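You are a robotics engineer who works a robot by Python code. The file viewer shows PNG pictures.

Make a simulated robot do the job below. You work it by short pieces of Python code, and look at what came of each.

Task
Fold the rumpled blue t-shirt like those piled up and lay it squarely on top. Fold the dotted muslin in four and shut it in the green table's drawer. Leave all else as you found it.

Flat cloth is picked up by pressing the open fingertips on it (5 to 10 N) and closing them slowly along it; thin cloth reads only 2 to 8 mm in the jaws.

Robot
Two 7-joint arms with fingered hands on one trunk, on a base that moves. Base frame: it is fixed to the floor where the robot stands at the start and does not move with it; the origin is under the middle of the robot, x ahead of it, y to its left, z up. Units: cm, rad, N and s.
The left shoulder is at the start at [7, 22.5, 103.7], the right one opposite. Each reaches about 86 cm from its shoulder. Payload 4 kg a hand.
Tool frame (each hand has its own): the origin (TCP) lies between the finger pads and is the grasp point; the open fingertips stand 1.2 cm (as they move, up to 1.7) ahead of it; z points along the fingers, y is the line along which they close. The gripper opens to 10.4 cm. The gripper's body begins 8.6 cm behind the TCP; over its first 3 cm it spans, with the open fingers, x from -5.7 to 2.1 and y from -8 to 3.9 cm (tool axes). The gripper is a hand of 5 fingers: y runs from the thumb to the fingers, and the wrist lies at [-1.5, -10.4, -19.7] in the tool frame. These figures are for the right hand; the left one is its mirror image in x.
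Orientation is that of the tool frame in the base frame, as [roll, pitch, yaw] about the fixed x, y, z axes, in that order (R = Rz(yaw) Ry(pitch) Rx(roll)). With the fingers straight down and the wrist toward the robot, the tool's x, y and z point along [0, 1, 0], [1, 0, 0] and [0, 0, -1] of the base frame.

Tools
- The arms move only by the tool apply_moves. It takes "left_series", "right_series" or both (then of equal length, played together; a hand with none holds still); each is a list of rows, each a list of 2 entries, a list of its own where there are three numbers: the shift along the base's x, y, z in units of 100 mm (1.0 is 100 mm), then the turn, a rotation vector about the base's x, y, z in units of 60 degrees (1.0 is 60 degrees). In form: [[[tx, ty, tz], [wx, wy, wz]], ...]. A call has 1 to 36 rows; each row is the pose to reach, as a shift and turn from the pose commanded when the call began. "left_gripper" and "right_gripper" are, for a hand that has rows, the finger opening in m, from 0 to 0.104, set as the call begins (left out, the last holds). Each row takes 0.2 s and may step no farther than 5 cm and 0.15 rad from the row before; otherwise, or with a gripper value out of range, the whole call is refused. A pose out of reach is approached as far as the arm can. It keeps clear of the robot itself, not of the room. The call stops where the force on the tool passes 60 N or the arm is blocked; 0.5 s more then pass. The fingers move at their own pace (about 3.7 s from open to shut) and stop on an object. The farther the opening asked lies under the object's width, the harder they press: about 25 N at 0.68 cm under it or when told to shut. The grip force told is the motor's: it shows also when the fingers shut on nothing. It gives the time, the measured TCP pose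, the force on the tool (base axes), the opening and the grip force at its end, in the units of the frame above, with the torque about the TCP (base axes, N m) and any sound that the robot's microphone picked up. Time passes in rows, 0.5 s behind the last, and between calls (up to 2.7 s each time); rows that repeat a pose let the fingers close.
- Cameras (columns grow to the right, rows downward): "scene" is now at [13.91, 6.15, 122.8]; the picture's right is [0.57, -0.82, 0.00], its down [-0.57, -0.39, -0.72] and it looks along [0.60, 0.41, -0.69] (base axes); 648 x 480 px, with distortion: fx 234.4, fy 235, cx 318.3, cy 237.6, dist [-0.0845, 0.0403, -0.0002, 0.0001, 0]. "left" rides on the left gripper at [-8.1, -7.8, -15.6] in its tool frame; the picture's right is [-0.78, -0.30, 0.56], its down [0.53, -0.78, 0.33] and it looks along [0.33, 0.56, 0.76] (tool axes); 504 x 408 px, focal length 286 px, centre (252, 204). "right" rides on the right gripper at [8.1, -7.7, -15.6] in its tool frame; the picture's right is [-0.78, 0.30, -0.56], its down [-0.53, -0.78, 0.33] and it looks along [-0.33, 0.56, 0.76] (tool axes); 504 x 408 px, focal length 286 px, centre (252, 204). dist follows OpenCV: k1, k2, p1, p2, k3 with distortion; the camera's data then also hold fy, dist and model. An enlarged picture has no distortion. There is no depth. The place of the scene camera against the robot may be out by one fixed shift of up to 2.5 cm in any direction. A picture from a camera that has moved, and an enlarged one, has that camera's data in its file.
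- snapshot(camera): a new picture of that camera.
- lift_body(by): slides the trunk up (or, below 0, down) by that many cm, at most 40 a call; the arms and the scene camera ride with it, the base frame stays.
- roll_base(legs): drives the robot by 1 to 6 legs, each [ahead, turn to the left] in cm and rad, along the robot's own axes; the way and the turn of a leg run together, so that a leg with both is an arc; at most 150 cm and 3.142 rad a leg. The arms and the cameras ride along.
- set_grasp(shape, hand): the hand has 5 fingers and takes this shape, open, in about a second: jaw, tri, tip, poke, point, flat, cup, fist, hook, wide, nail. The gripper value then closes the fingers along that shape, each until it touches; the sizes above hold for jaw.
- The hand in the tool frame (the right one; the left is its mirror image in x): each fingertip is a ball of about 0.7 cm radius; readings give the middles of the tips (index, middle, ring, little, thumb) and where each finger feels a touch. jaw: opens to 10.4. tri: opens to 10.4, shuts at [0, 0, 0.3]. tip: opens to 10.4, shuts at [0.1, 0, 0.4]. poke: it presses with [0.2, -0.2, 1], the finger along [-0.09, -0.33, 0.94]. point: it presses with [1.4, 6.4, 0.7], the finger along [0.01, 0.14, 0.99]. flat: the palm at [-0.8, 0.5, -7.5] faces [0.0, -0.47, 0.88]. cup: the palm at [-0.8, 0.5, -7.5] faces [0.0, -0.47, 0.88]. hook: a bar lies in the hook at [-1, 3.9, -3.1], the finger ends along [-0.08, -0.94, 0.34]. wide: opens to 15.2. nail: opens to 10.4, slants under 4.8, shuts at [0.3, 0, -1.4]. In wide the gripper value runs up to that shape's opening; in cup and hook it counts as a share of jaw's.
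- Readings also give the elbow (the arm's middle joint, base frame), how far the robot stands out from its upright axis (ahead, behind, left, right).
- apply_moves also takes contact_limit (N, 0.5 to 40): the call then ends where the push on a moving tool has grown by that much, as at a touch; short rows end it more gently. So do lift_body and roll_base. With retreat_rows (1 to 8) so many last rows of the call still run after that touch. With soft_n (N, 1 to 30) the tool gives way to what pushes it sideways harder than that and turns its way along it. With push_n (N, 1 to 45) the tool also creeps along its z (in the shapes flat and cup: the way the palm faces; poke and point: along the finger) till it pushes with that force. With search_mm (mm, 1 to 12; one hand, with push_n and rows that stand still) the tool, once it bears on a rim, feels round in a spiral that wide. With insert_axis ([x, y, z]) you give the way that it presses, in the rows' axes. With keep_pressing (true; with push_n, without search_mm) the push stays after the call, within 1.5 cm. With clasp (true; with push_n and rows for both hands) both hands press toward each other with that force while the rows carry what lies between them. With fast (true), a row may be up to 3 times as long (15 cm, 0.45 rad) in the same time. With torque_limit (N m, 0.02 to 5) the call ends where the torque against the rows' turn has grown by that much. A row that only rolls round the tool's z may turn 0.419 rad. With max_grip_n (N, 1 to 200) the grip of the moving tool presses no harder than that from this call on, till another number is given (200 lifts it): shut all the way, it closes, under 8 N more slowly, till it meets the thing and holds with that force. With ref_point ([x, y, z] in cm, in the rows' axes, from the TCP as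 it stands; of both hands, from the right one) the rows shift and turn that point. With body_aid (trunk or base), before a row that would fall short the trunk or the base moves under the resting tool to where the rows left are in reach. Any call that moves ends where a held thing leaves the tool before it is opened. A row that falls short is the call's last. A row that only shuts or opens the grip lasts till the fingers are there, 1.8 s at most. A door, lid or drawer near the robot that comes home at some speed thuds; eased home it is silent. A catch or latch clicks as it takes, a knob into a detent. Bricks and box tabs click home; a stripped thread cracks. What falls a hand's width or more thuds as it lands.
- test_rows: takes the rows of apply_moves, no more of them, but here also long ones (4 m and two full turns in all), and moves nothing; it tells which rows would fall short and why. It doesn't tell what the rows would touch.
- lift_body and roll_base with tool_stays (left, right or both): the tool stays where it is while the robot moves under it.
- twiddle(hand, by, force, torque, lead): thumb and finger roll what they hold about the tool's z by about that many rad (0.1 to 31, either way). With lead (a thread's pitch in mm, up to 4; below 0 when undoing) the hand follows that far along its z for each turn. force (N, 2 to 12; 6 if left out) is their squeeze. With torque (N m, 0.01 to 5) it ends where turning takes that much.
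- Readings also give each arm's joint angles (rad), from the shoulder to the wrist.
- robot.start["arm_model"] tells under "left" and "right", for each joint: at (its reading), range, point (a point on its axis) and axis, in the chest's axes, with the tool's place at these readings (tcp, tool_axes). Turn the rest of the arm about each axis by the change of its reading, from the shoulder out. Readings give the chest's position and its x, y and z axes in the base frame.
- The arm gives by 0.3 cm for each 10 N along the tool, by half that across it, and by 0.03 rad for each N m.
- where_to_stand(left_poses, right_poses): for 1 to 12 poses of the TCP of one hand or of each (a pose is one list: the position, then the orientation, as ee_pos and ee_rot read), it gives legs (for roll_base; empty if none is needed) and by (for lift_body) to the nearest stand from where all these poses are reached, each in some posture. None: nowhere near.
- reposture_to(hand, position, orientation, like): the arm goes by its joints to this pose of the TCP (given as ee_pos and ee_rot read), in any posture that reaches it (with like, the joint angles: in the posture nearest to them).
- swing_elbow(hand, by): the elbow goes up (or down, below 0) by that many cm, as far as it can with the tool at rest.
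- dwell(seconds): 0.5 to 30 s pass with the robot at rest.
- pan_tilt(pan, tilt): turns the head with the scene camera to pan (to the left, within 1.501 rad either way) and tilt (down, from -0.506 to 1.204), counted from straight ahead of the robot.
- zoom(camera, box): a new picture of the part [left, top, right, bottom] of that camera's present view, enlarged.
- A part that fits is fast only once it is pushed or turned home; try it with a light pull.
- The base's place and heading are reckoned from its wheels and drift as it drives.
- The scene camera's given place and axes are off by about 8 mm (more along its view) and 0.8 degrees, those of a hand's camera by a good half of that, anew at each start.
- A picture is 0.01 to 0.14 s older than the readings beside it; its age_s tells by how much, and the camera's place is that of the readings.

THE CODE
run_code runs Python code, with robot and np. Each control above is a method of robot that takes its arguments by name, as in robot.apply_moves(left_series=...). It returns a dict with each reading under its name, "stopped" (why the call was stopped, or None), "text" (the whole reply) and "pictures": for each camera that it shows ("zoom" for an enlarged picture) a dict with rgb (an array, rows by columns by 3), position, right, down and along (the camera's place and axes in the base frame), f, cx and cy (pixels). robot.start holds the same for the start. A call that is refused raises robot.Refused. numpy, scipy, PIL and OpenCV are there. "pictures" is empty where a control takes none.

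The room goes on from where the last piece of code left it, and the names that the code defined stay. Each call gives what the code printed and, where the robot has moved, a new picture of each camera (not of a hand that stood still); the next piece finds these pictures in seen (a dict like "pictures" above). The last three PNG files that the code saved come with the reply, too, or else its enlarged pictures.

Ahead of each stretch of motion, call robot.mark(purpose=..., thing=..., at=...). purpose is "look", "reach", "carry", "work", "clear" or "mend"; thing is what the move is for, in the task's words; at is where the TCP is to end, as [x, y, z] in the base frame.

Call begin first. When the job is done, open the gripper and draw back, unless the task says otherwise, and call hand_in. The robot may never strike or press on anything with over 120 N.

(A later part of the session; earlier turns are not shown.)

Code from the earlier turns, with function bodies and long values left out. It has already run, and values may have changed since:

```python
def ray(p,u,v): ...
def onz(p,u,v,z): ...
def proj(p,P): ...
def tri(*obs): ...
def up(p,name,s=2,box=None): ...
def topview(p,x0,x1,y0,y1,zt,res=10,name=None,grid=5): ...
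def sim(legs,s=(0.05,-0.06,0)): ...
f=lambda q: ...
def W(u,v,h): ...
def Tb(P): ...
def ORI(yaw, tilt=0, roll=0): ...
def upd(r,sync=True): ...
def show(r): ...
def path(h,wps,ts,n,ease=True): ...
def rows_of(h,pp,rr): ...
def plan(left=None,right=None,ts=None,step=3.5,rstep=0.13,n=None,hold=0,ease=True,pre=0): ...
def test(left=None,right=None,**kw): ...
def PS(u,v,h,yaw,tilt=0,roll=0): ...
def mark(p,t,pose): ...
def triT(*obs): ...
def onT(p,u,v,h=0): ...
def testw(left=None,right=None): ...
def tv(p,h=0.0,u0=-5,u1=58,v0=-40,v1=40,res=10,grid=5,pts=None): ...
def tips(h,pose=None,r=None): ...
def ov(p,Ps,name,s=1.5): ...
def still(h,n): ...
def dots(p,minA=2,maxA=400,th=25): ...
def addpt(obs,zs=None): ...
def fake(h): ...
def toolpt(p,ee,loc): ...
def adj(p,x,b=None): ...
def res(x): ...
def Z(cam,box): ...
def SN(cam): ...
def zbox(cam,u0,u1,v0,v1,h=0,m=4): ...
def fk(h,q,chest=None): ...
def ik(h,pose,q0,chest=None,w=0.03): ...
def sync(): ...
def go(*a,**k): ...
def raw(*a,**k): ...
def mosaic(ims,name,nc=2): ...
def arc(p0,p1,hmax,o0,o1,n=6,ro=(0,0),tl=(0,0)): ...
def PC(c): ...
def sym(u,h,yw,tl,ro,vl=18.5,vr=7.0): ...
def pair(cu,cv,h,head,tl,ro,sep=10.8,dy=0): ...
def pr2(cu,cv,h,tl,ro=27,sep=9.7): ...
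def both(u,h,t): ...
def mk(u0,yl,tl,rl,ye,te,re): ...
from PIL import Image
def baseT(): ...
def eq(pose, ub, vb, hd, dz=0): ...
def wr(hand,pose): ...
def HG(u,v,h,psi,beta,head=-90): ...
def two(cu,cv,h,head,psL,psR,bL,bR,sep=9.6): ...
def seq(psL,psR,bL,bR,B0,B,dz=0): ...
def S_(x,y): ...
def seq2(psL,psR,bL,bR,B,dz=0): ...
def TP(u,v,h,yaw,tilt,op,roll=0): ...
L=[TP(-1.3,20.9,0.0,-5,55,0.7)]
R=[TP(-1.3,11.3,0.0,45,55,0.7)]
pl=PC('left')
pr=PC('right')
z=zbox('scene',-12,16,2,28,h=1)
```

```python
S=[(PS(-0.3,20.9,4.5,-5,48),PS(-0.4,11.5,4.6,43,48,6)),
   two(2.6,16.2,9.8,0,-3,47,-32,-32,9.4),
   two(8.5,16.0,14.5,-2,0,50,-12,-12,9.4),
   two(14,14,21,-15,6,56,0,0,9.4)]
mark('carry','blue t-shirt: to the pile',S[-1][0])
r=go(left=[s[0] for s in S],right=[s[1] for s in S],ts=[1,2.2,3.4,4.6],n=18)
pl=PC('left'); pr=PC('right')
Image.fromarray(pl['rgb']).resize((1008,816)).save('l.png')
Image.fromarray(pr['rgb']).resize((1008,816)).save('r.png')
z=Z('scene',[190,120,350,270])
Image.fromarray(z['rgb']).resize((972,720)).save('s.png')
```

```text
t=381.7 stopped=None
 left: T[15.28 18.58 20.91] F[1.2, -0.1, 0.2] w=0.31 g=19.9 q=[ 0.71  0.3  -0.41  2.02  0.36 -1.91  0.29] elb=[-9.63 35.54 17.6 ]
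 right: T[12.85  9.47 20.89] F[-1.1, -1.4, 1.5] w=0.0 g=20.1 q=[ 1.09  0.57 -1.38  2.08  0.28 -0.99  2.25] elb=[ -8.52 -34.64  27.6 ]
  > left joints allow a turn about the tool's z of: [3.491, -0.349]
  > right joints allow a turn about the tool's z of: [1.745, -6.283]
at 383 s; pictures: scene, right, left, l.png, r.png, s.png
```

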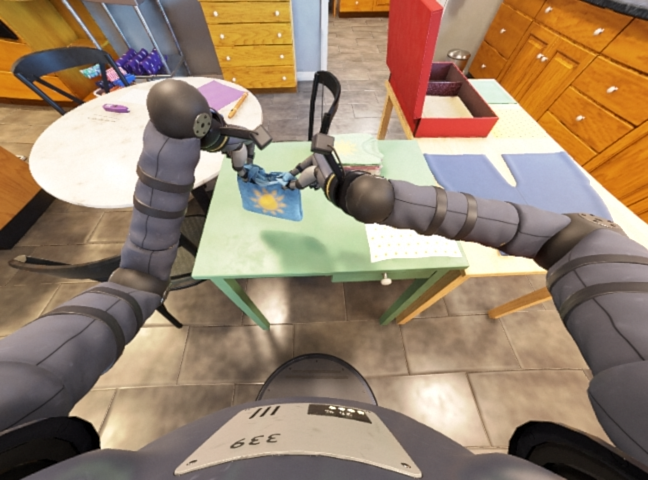

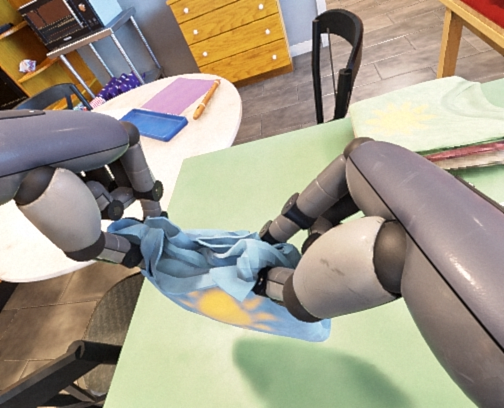

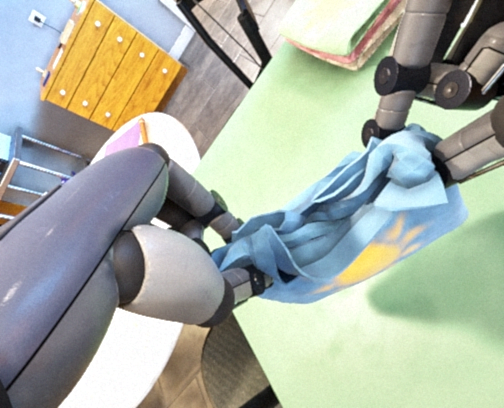

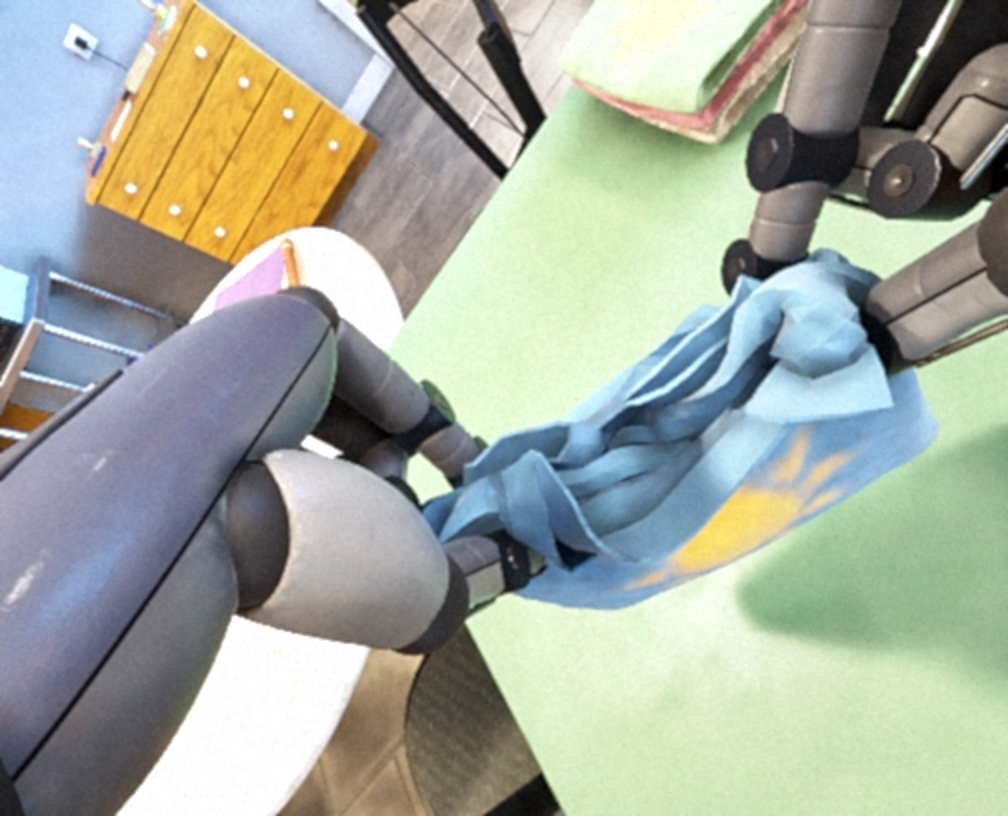

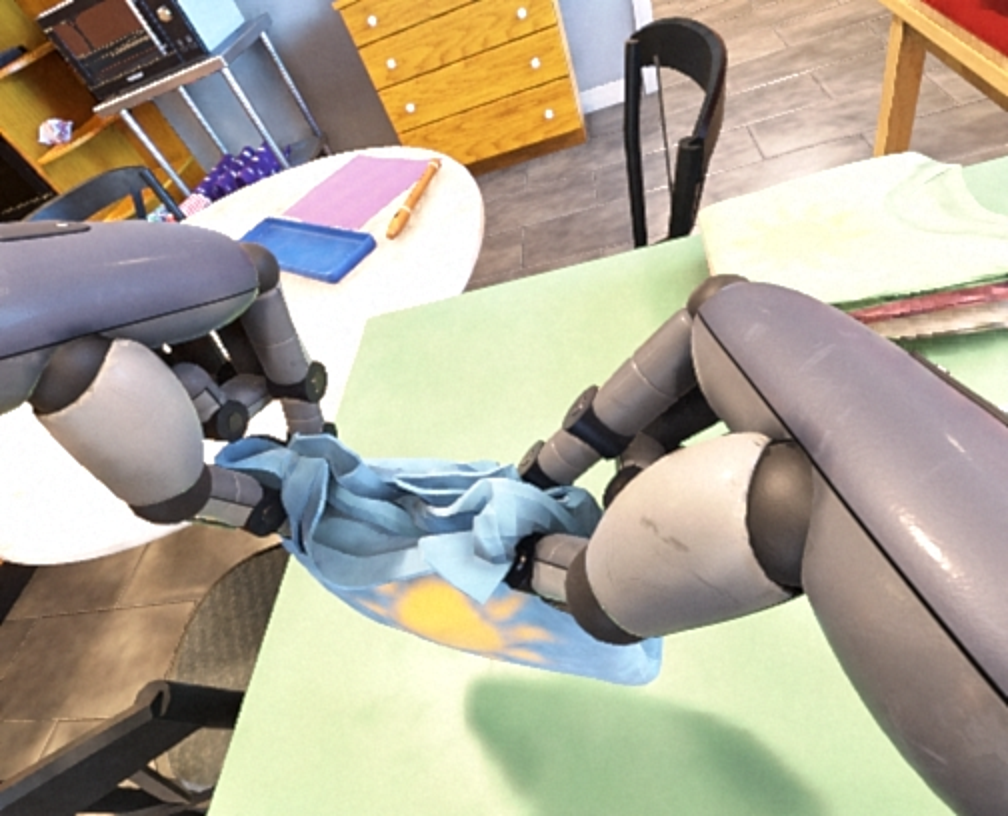

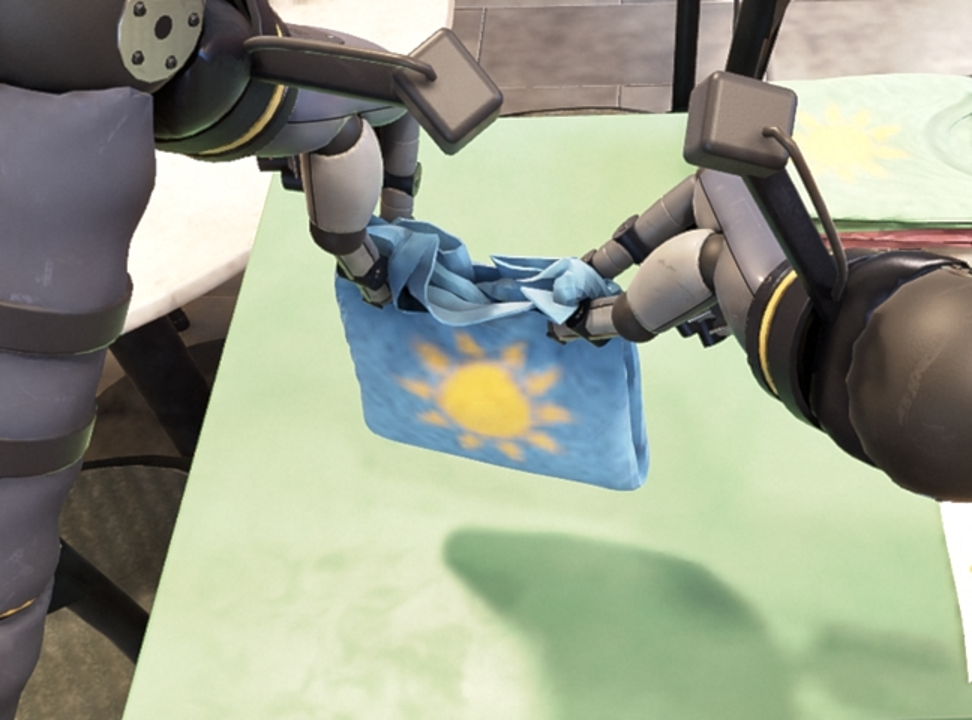

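```python
mark('carry','blue t-shirt: to the pile',PS(40,2,21,0))
r=robot.roll_base(legs=[[23.1,-0.23]]); upd(r); show(r); sync()
print(baseT())
pl=PC('left'); pr=PC('right')
Image.fromarray(pl['rgb']).resize((1008,816)).save('l.png')
Image.fromarray(pr['rgb']).resize((1008,816)).save('r.png')
z=zbox('scene',28,58,-28,12,h=6)
Image.fromarray(z['rgb']).resize((972,720)).save('s.png')
```

```text
t=385.2 stopped=None
 left: T[39.71  2.15 20.91] F[1.1, -0.3, 1.1] w=0.31 g=20.0 q=[ 0.71  0.29 -0.4   2.01  0.36 -1.91  0.29] elb=[19.44 24.18 17.6 ]
 right: T[35.27 -6.22 20.94] F[-0.7, -1.7, 2.2] w=0.0 g=20.1 q=[ 1.09  0.57 -1.38  2.08  0.29 -0.99  2.24] elb=[  4.52 -44.4   27.6 ]
(np.float64(-16.93106001105386), np.float64(1.205199942786608), np.float64(-15.2406773504799))
at 385 s; pictures: scene, right, left, l.png, r.png, s.png
```

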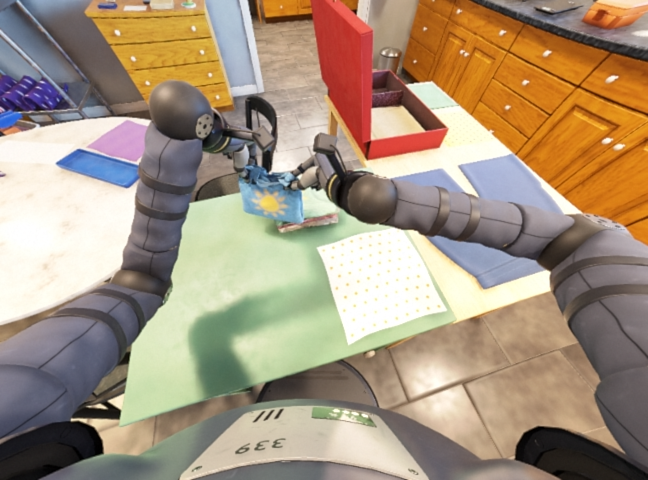

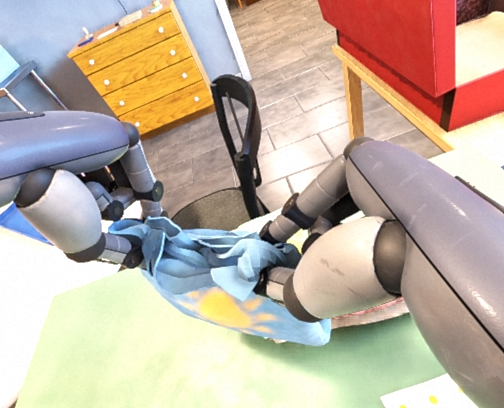

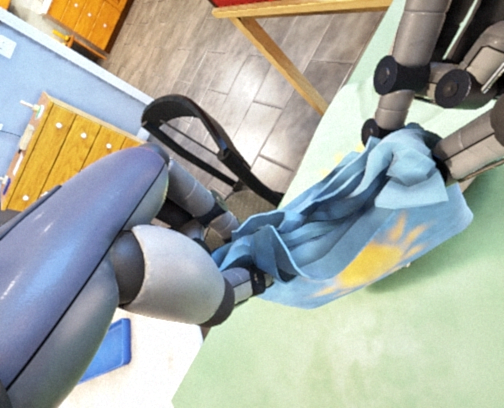

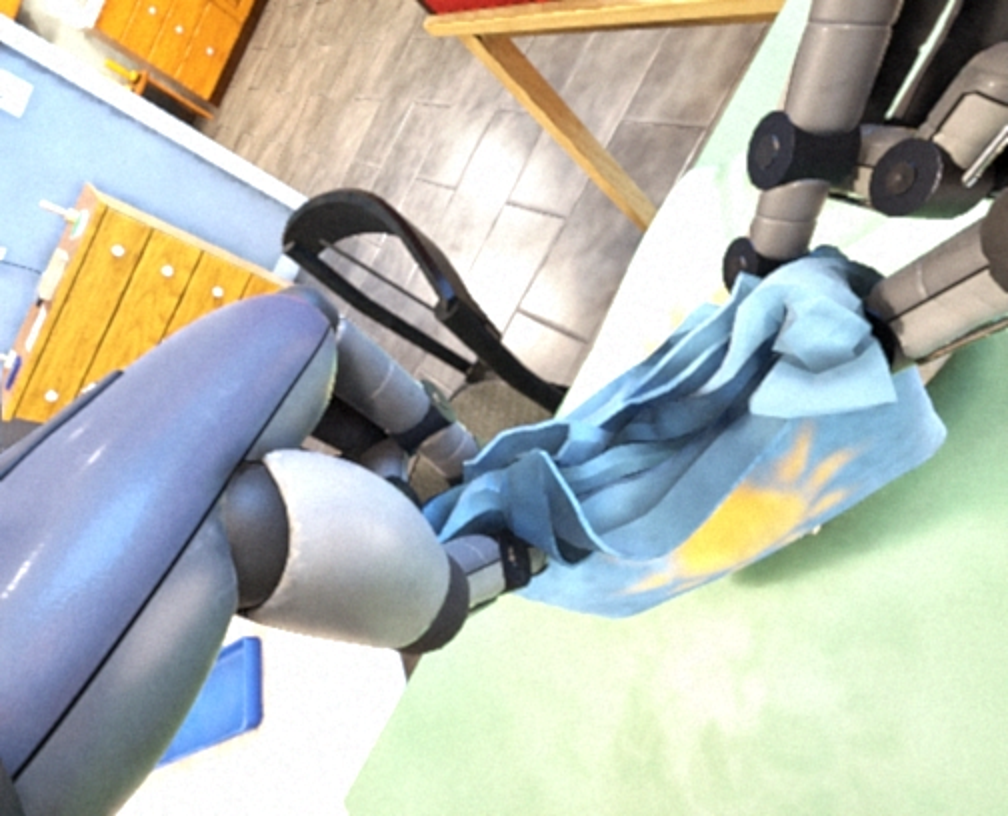

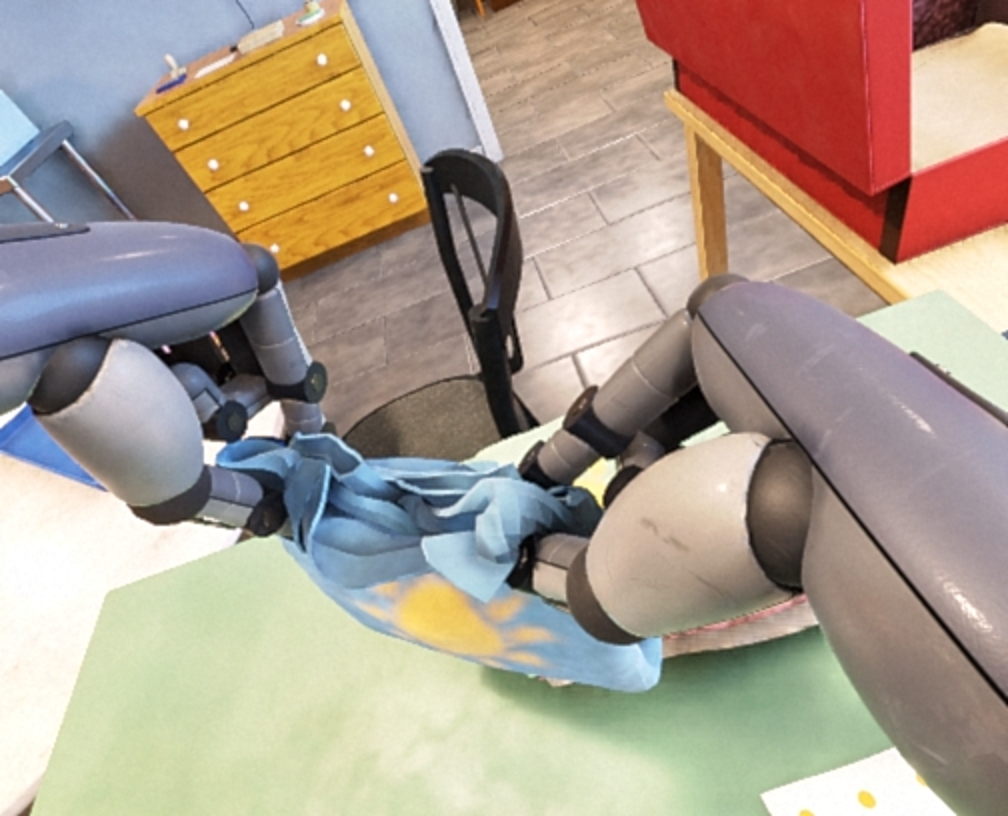

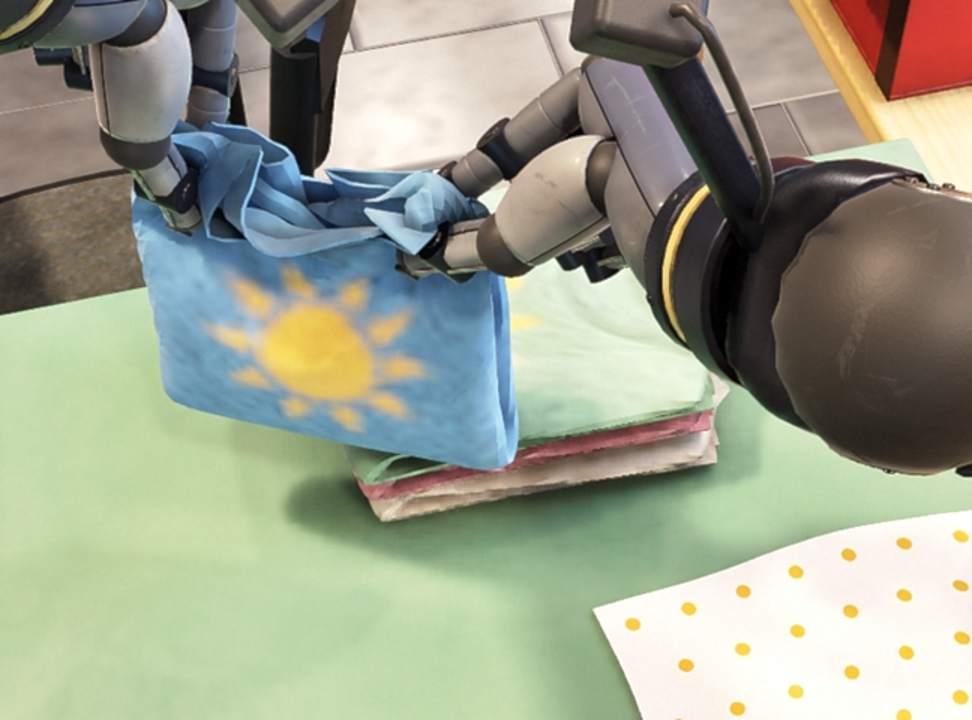

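```python
def S_(x,y): return (z,x/1.5,y/1.5)
print('bottom right', triT(S_(510,462),(pl,471,221),(pr,327,341)))
print('bottom left', onT(z,170/1.5,395/1.5,9.0),onT(z,170/1.5,395/1.5,8.0))
print('pile near-left bottom', onT(z,383/1.5,521/1.5,0.2), 'near-right bottom', onT(z,716/1.5,463/1.5,0.2), 'top near-right', onT(z,710/1.5,405/1.5,4.8))
print('muslin far-left', onT(z,594/1.5,608/1.5,0.1), onT(pr,381,398,0.1))
ps=PC('scene')
z3=Z('scene',[110,170,470,430])
tv(z3,0,-5,58,-42,42,res=12,grid=5).save('b.png')
print('far-left table corner by right cam', onT(pr,53,296,0), 'far right', onT(pr,469,146,0), onT(z,908/1.5,140/1.5,0))
```

```text
bottom right (array([32.87, -7.94,  7.11]), [0.46, 0.34, 0.12])
bottom left [39.2   5.73  9.  ] [40.08  5.91  8.  ]
pile near-left bottom [36.02 -2.18  0.2 ] near-right bottom [ 35.04 -19.38   0.2 ] top near-right [ 35.35 -18.83   4.8 ]
muslin far-left [ 28.45 -11.1    0.1 ] [ 28.4  -10.82   0.1 ]
far-left table corner by right cam [55.32 38.17 -0.  ] far right [ 55.56 -37.51  -0.  ] [ 55.28 -38.2   -0.  ]
at 385 s; pictures: b.png
```

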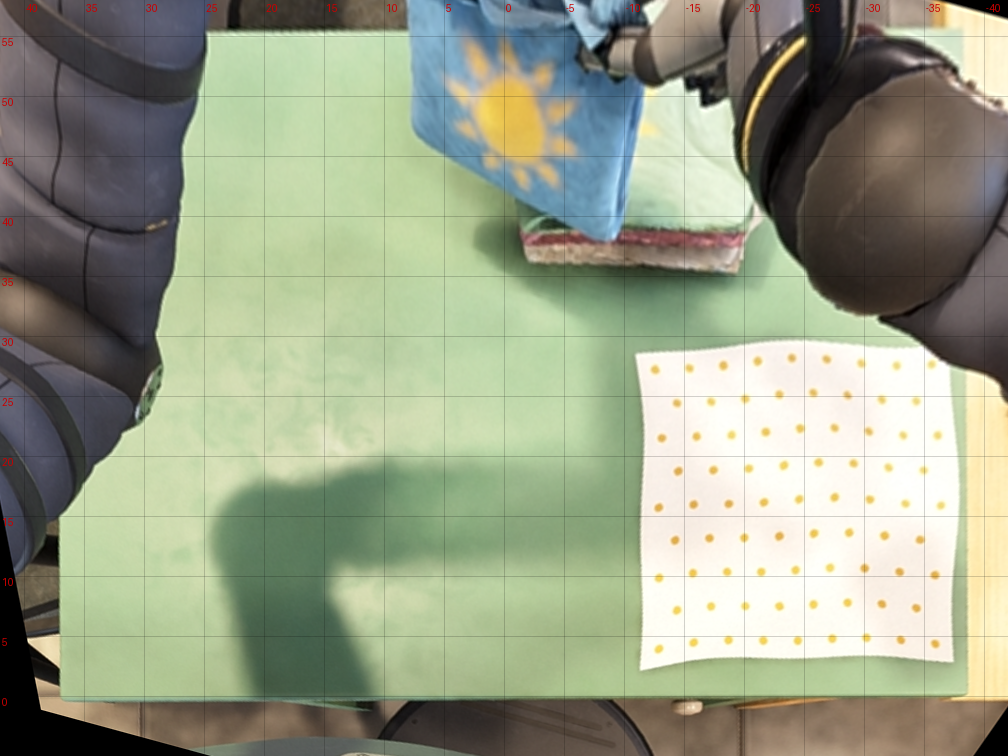

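```python
S=[two(41.5,-2,21.5,-60,9,59,0,0,9.4),two(44.0,-3,21,-90,10,60,0,0,9.4)]
rest=[two(44.0,-3.5,18.5,-90,10,60,0,0,9.4),two(44.0,-11,16,-90,10,60,10,18,9.4),two(44.0,-15.5,8.5,-90,10,60,20,35,9.4),two(44.0,-22,8.5,-90,10,60,10,20,9.4)]
testw(left=[s[0] for s in S+rest],right=[s[1] for s in S+rest])
mark('carry','blue t-shirt: to the pile',S[-1][0])
r=go(left=[s[0] for s in S],right=[s[1] for s in S],ts=[1,2],n=14)
pl=PC('left'); pr=PC('right')
Image.fromarray(pl['rgb']).resize((1008,816)).save('l.png')
Image.fromarray(pr['rgb']).resize((1008,816)).save('r.png')
z=zbox('scene',32,56,-26,6,h=8)
Image.fromarray(z['rgb']).resize((972,720)).save('s.png')
```

```text
every row is in reach
t=388.6 stopped=None
 left: T[48.71 -3.04 20.97] F[0.2, 0.5, 0.6] w=0.29 g=19.8 q=[ 0.99  0.29 -0.41  1.33  1.02 -1.62 -0.85] elb=[24.75 22.4  24.6 ]
 right: T[39.34 -3.06 20.99] F[-0.4, -1.5, 3.1] w=0.0 g=20.5 q=[ 0.82 -0.22 -1.22  1.53 -0.53 -2.01  2.57] elb=[  9.23 -19.41  19.4 ]
  > left joints allow a turn about the tool's z of: [1.222, -1.047]
  > right joints allow a turn about the tool's z of: [0.0, -4.189]
at 389 s; pictures: scene, right, left, l.png, r.png, s.png
```

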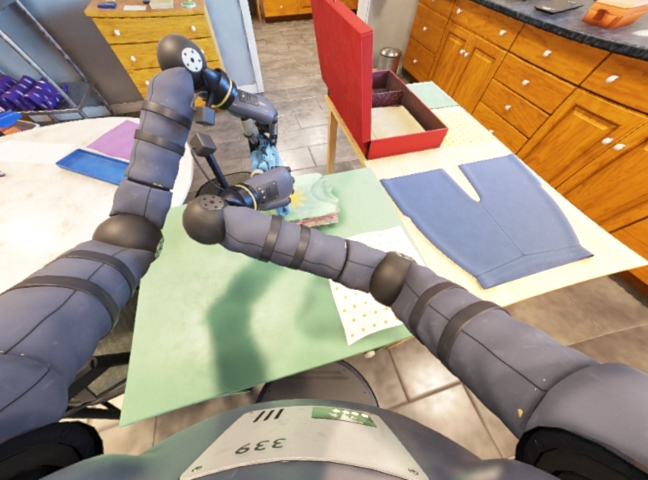

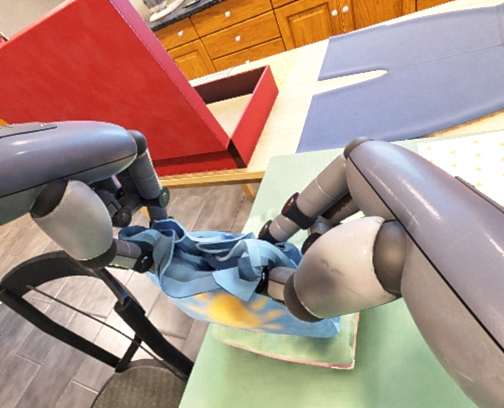

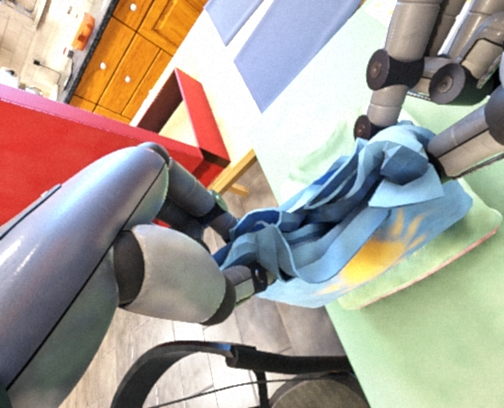

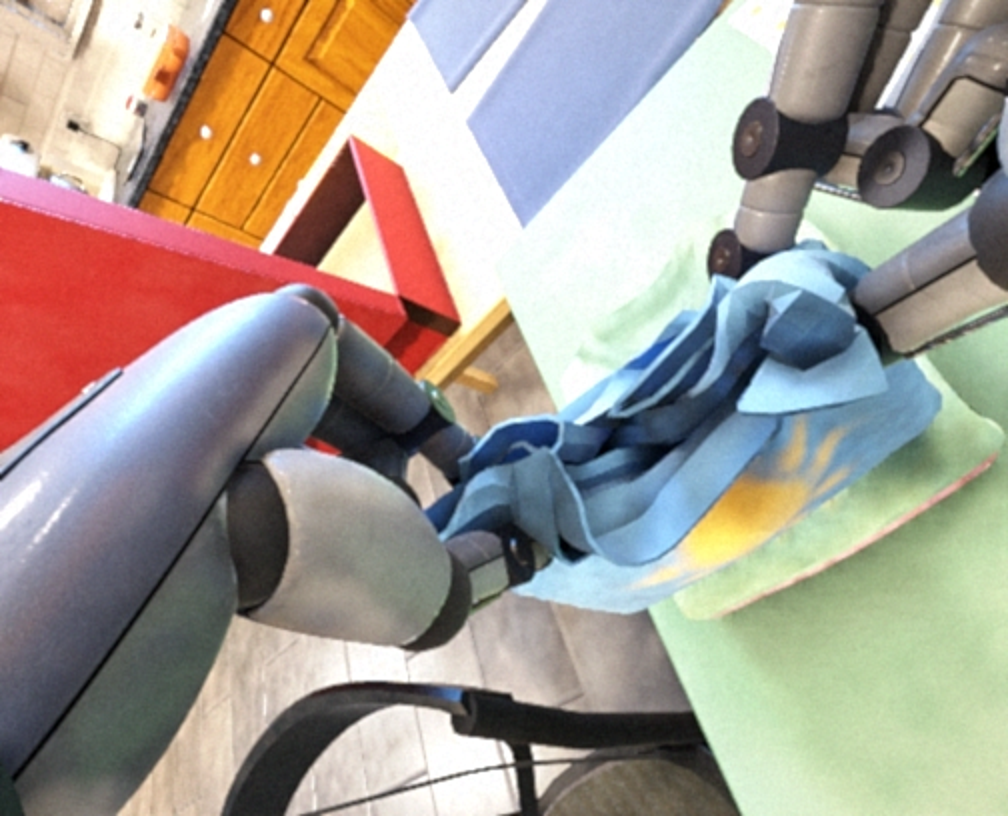

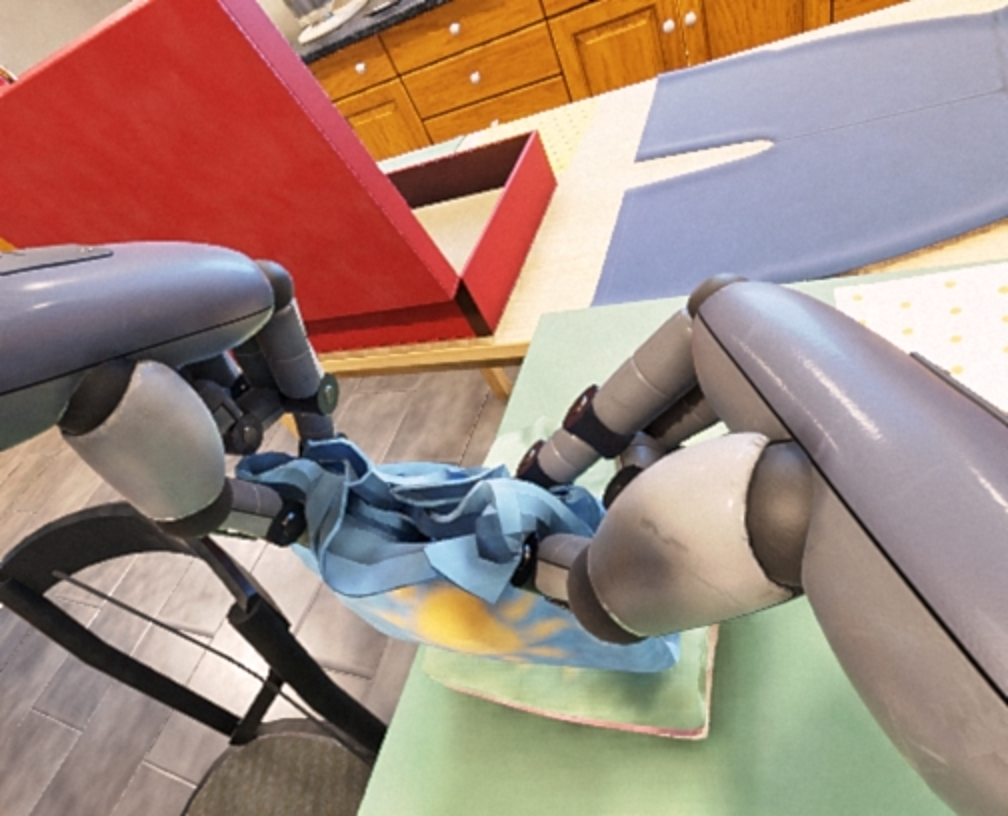

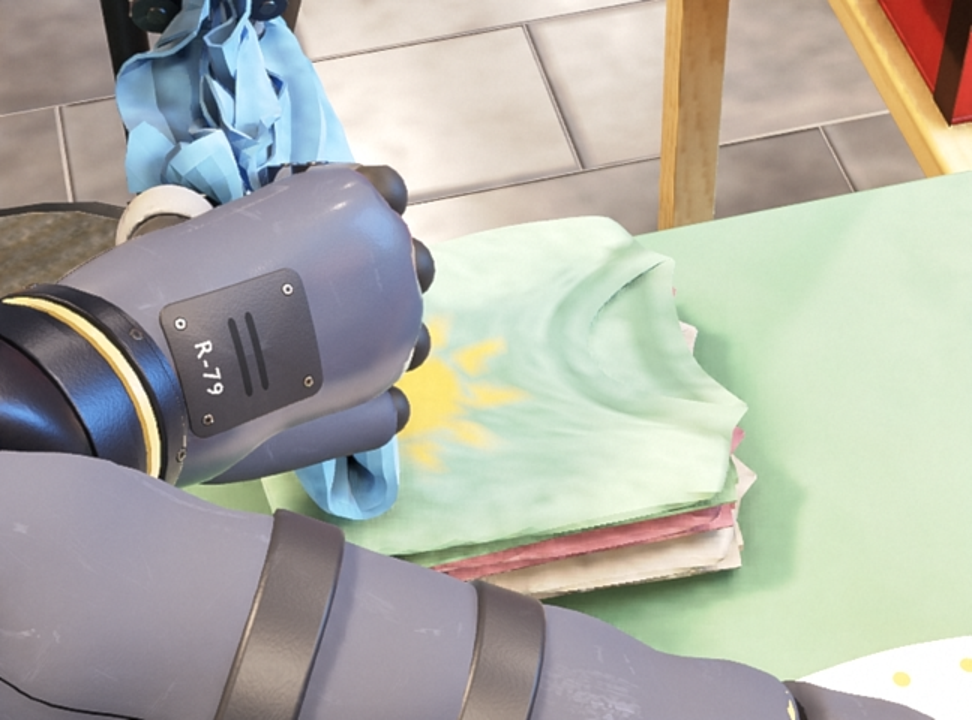

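```python
print('fold near corner', triT(S_(352,517),(pl,470,203),(pr,338,332)))
print('pile near-left', triT((pl,501,218),(pr,353,364)), 'far-left', triT((pl,347,309),(pr,212,333)))
for nm,xy in dict(nl=(262,482),nr=(722,492),tipN=(746,410),tipF=(674,260),fr=(610,217)).items(): print(nm,onT(z,xy[0]/1.5,xy[1]/1.5,5.0))
mosaic([tv(z,5.0,32,56,-26,4,res=21,grid=2),tv(pl,4.8,32,56,-26,4,res=21,grid=2),tv(pr,4.8,32,56,-26,4,res=21,grid=2)],'m.png')
```

```text
fold near corner (array([37.17, -3.35,  5.87]), [0.63, 0.24, 0.41])
pile near-left (array([35.97, -1.32,  2.82]), [0.33, 0.33]) far-left (array([50.91, -0.05,  6.21]), [0.05, 0.05])
nl [40.86 -0.81  5.  ]
nr [ 35.54 -18.42   5.  ]
tipN [ 39.37 -20.66   5.  ]
tipF [ 48.45 -20.27   5.  ]
fr [ 51.79 -18.26   5.  ]
at 389 s; pictures: m.png
```

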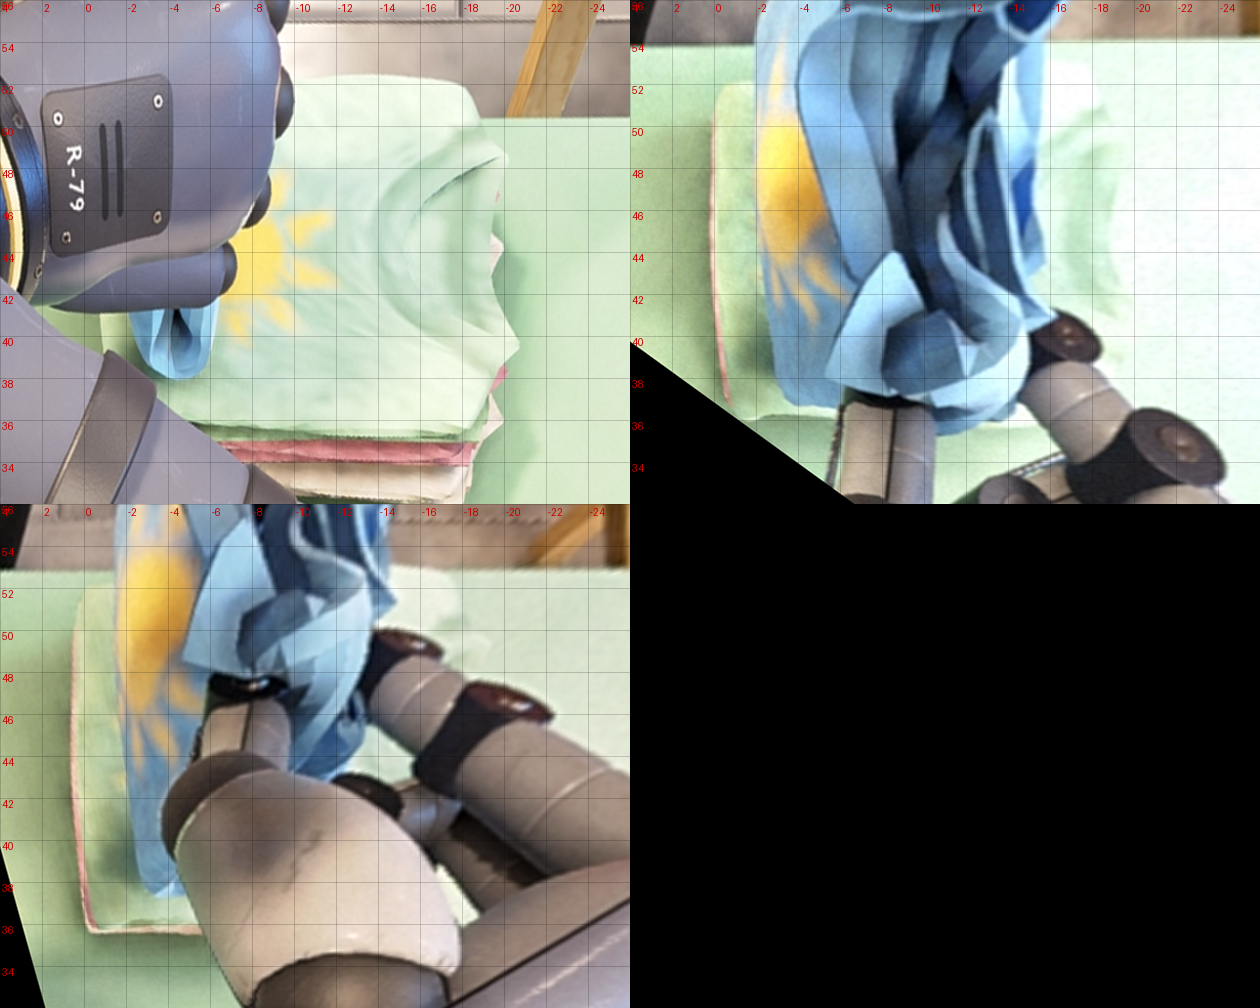

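```python
cu=43.5
S=[two(cu,-1.0,19.4,-90,10,60,0,0,9.4),two(cu,-5.3,18.2,-90,10,60,5,9,9.4),two(cu,-10.4,15.4,-90,10,60,13,22,9.4),two(cu,-13.5,11.2,-90,10,60,19,32,9.4),two(cu,-14.6,8.3,-90,10,60,22,36,9.4)]
mark('carry','blue t-shirt: lay it on the pile',S[-1][0])
r=go(left=[s[0] for s in S],right=[s[1] for s in S],ts=[1.1,2.2,3.2,4.1,4.8],n=20)
pl=PC('left'); pr=PC('right')
Image.fromarray(pl['rgb']).resize((1008,816)).save('l.png')
Image.fromarray(pr['rgb']).resize((1008,816)).save('r.png')
z=zbox('scene',32,56,-26,6,h=7)
Image.fromarray(z['rgb']).resize((972,720)).save('s.png')
```

```text
Traceback (most recent call last):
  File "code158", line 5, in <module>
    r=go(left=[s[0] for s in S],right=[s[1] for s in S],ts=[1.1,2.2,3.2,4.1,4.8],n=20)
  File "code41", line 9, in go
    r=_go2(*a,**k); sync(); return r
  File "code15", line 14, in go
    raise RuntimeError('not moved: '+t)
RuntimeError: not moved: right hand would fall short: row 3, 4, 5, 6 (row 3: the arm would meet the robot's body; short by 0.3 cm and 0.0 rad; another posture of the arm reaches the last pose; with body_aid the robot looks for a place from which the rows are in reach)
left fingertips at the last pose, as now bent (base frame): [[105.6, 42.4, 91.9], [105.7, 40.7, 98.1], [107.3, 40.7, 99.0], [108.4, 40.6, 99.8], [105.1, 43.9, 92.6]]
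right fingertips at the last pose, as now bent (base frame): [[96.9, 41.3, 92.3], [91.0, 39.5, 94.4], [89.5, 40.1, 93.6], [88.5, 40.6, 93.1], [96.2, 42.9, 92.9]]
at 389 s; pictures: scene
```

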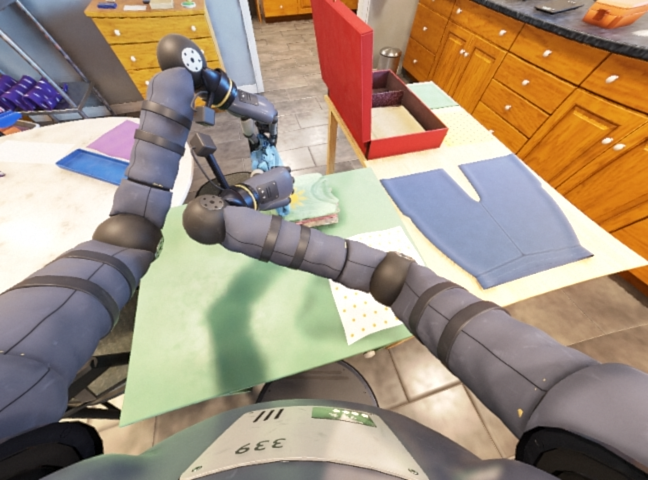

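```python
S=[two(cu,-1.0,19.4,-90,10,60,0,9,9.4),two(cu,-5.3,18.2,-90,10,60,5,15,9.4),two(cu,-10.4,15.4,-90,10,60,13,25,9.4),two(cu,-13.5,11.2,-90,10,60,19,33,9.4),two(cu,-14.6,8.3,-90,10,60,22,36,9.4)]
r=go(left=[s[0] for s in S],right=[s[1] for s in S],ts=[1.1,2.2,3.2,4.1,4.8],n=20)
pl=PC('left'); pr=PC('right')
Image.fromarray(pl['rgb']).resize((1008,816)).save('l.png')
Image.fromarray(pr['rgb']).resize((1008,816)).save('r.png')
z=zbox('scene',32,56,-26,6,h=7)
Image.fromarray(z['rgb']).resize((972,720)).save('s.png')
```

```text
t=393.5 stopped=None
 left: T[ 48.16 -14.58   8.31] F[1.7, 0.6, 2.3] w=0.29 g=20.0 q=[ 1.19 -0.05 -0.93  0.69  0.89 -1.36 -0.81] elb=[24.77  9.97 29.5 ]
 right: T[ 38.81 -14.59   8.31] F[-1.1, -3.0, 5.5] w=0.0 g=20.1 q=[ 0.51  0.2  -0.94  1.79 -0.18 -1.5   2.91] elb=[ -0.98 -31.38  12.8 ]
  > left joints allow a turn about the tool's z of: [0.175, -1.745]
  > right joints allow a turn about the tool's z of: [0.873, -4.712]
at 395 s; pictures: scene, right, left, l.png, r.png, s.png
```

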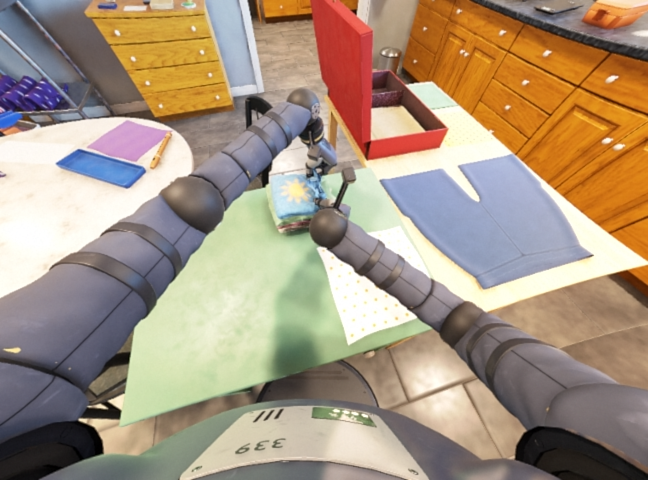

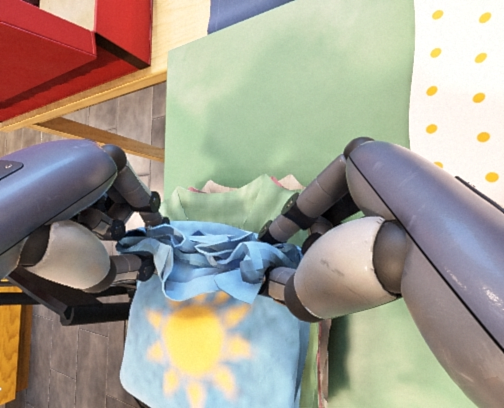

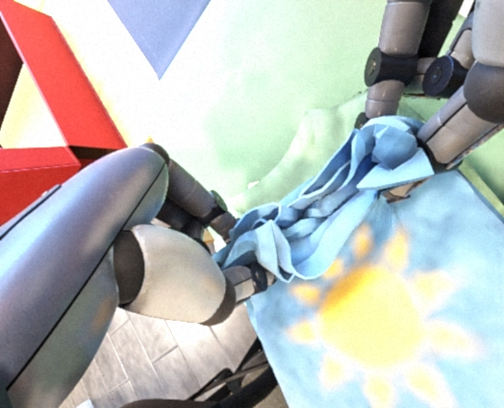

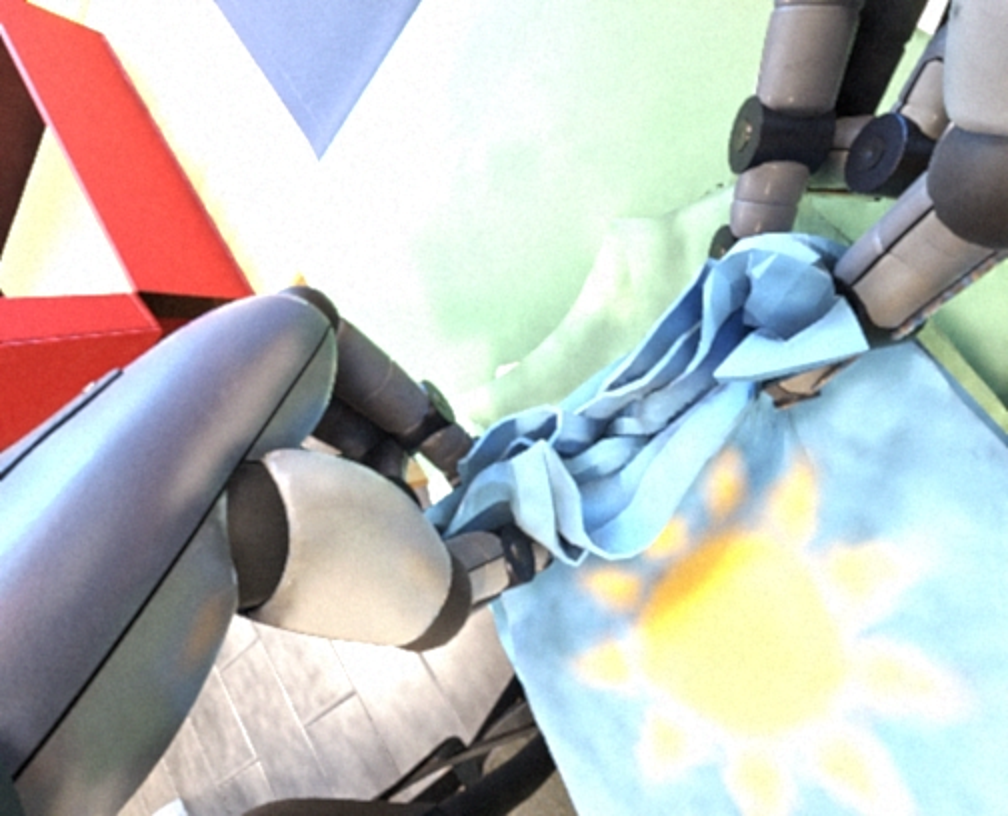

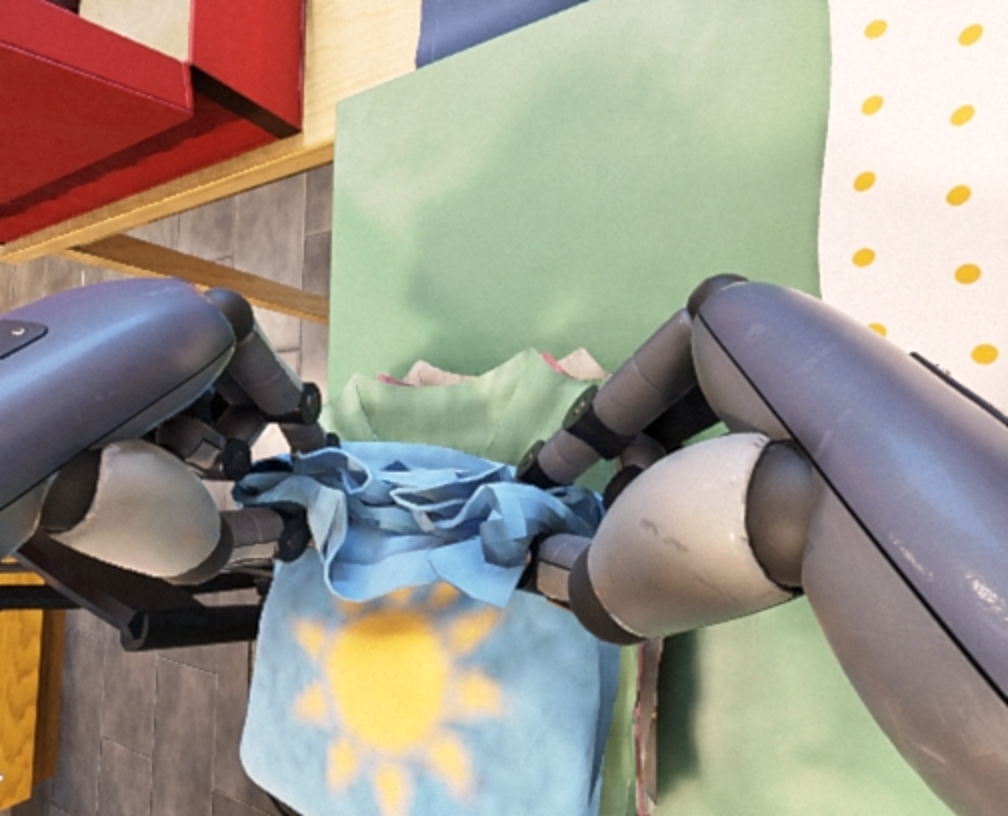

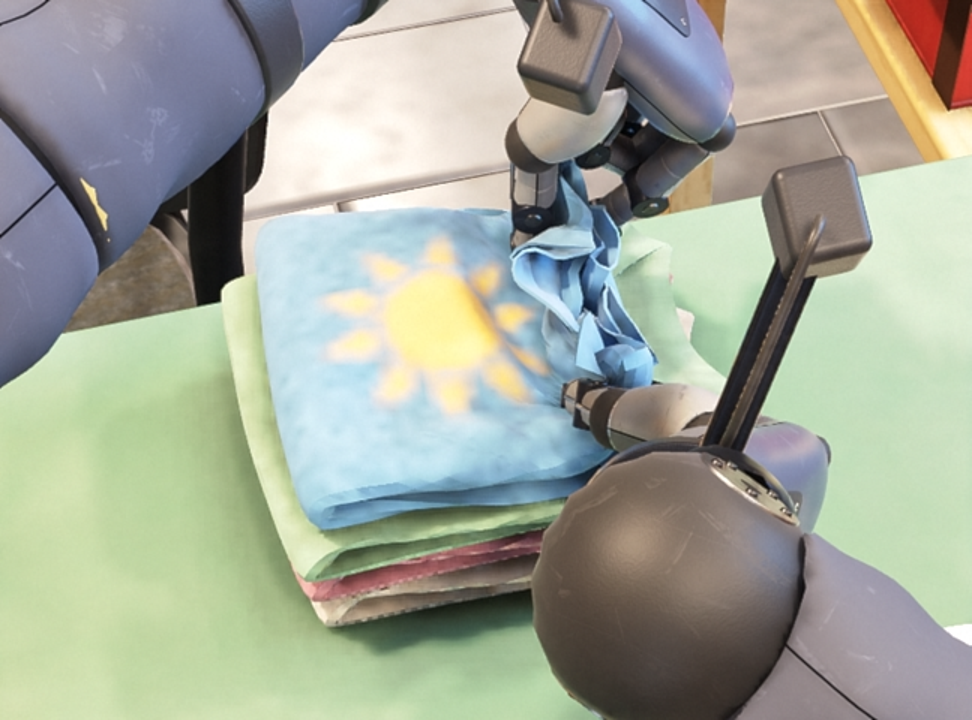

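```python
print('blue near-left', onT(z,322/1.5,528/1.5,5.6), 'blue far-left', onT(z,262/1.5,222/1.5,6.8), 'green nl', onT(z,312/1.5,580/1.5,3.8),'green fl', onT(z,226/1.5,286/1.5,4.6))
print('far-left tri', triT(S_(262,222),(pr,122,384)))
print('sun', triT(S_(440,322),(pr,194,340),(pl,371,320)))
mosaic([tv(z,6.3,32,56,-26,4,res=21,grid=2),tv(pl,7,32,56,-26,4,res=21,grid=2),tv(pr,6.5,32,56,-26,4,res=21,grid=2)],'m.png')
for h in ('left','right'):
    t=tips(h); print(h,[Tb(x) for x in t], np.linalg.norm(t[0]-t[4]))
```

```text
blue near-left [36.85 -2.83  5.6 ] blue far-left [52.63 -3.25  6.8 ] green nl [35.85 -2.    3.8 ] green fl [51.58 -1.14  4.6 ]
far-left tri (array([50.4 , -3.29,  9.31]), [0.37, 0.37])
sun (array([42.89, -8.67,  9.79]), [0.65, 0.25, 0.4])
left [array([ 48.04, -14.84,   7.84]), array([ 48.02, -16.49,  13.84]), array([ 49.46, -16.83,  14.78]), array([ 50.59, -17.03,  15.59]), array([ 47.69, -13.19,   8.5 ])] 1.8147727130414948
right [array([ 39.24, -14.76,   8.15]), array([ 33.24, -15.71,  10.17]), array([ 31.81, -14.96,   9.48]), array([ 30.92, -14.28,   8.93]), array([ 38.86, -13.12,   8.7 ])] 1.7675689519789608
at 395 s; pictures: m.png
```

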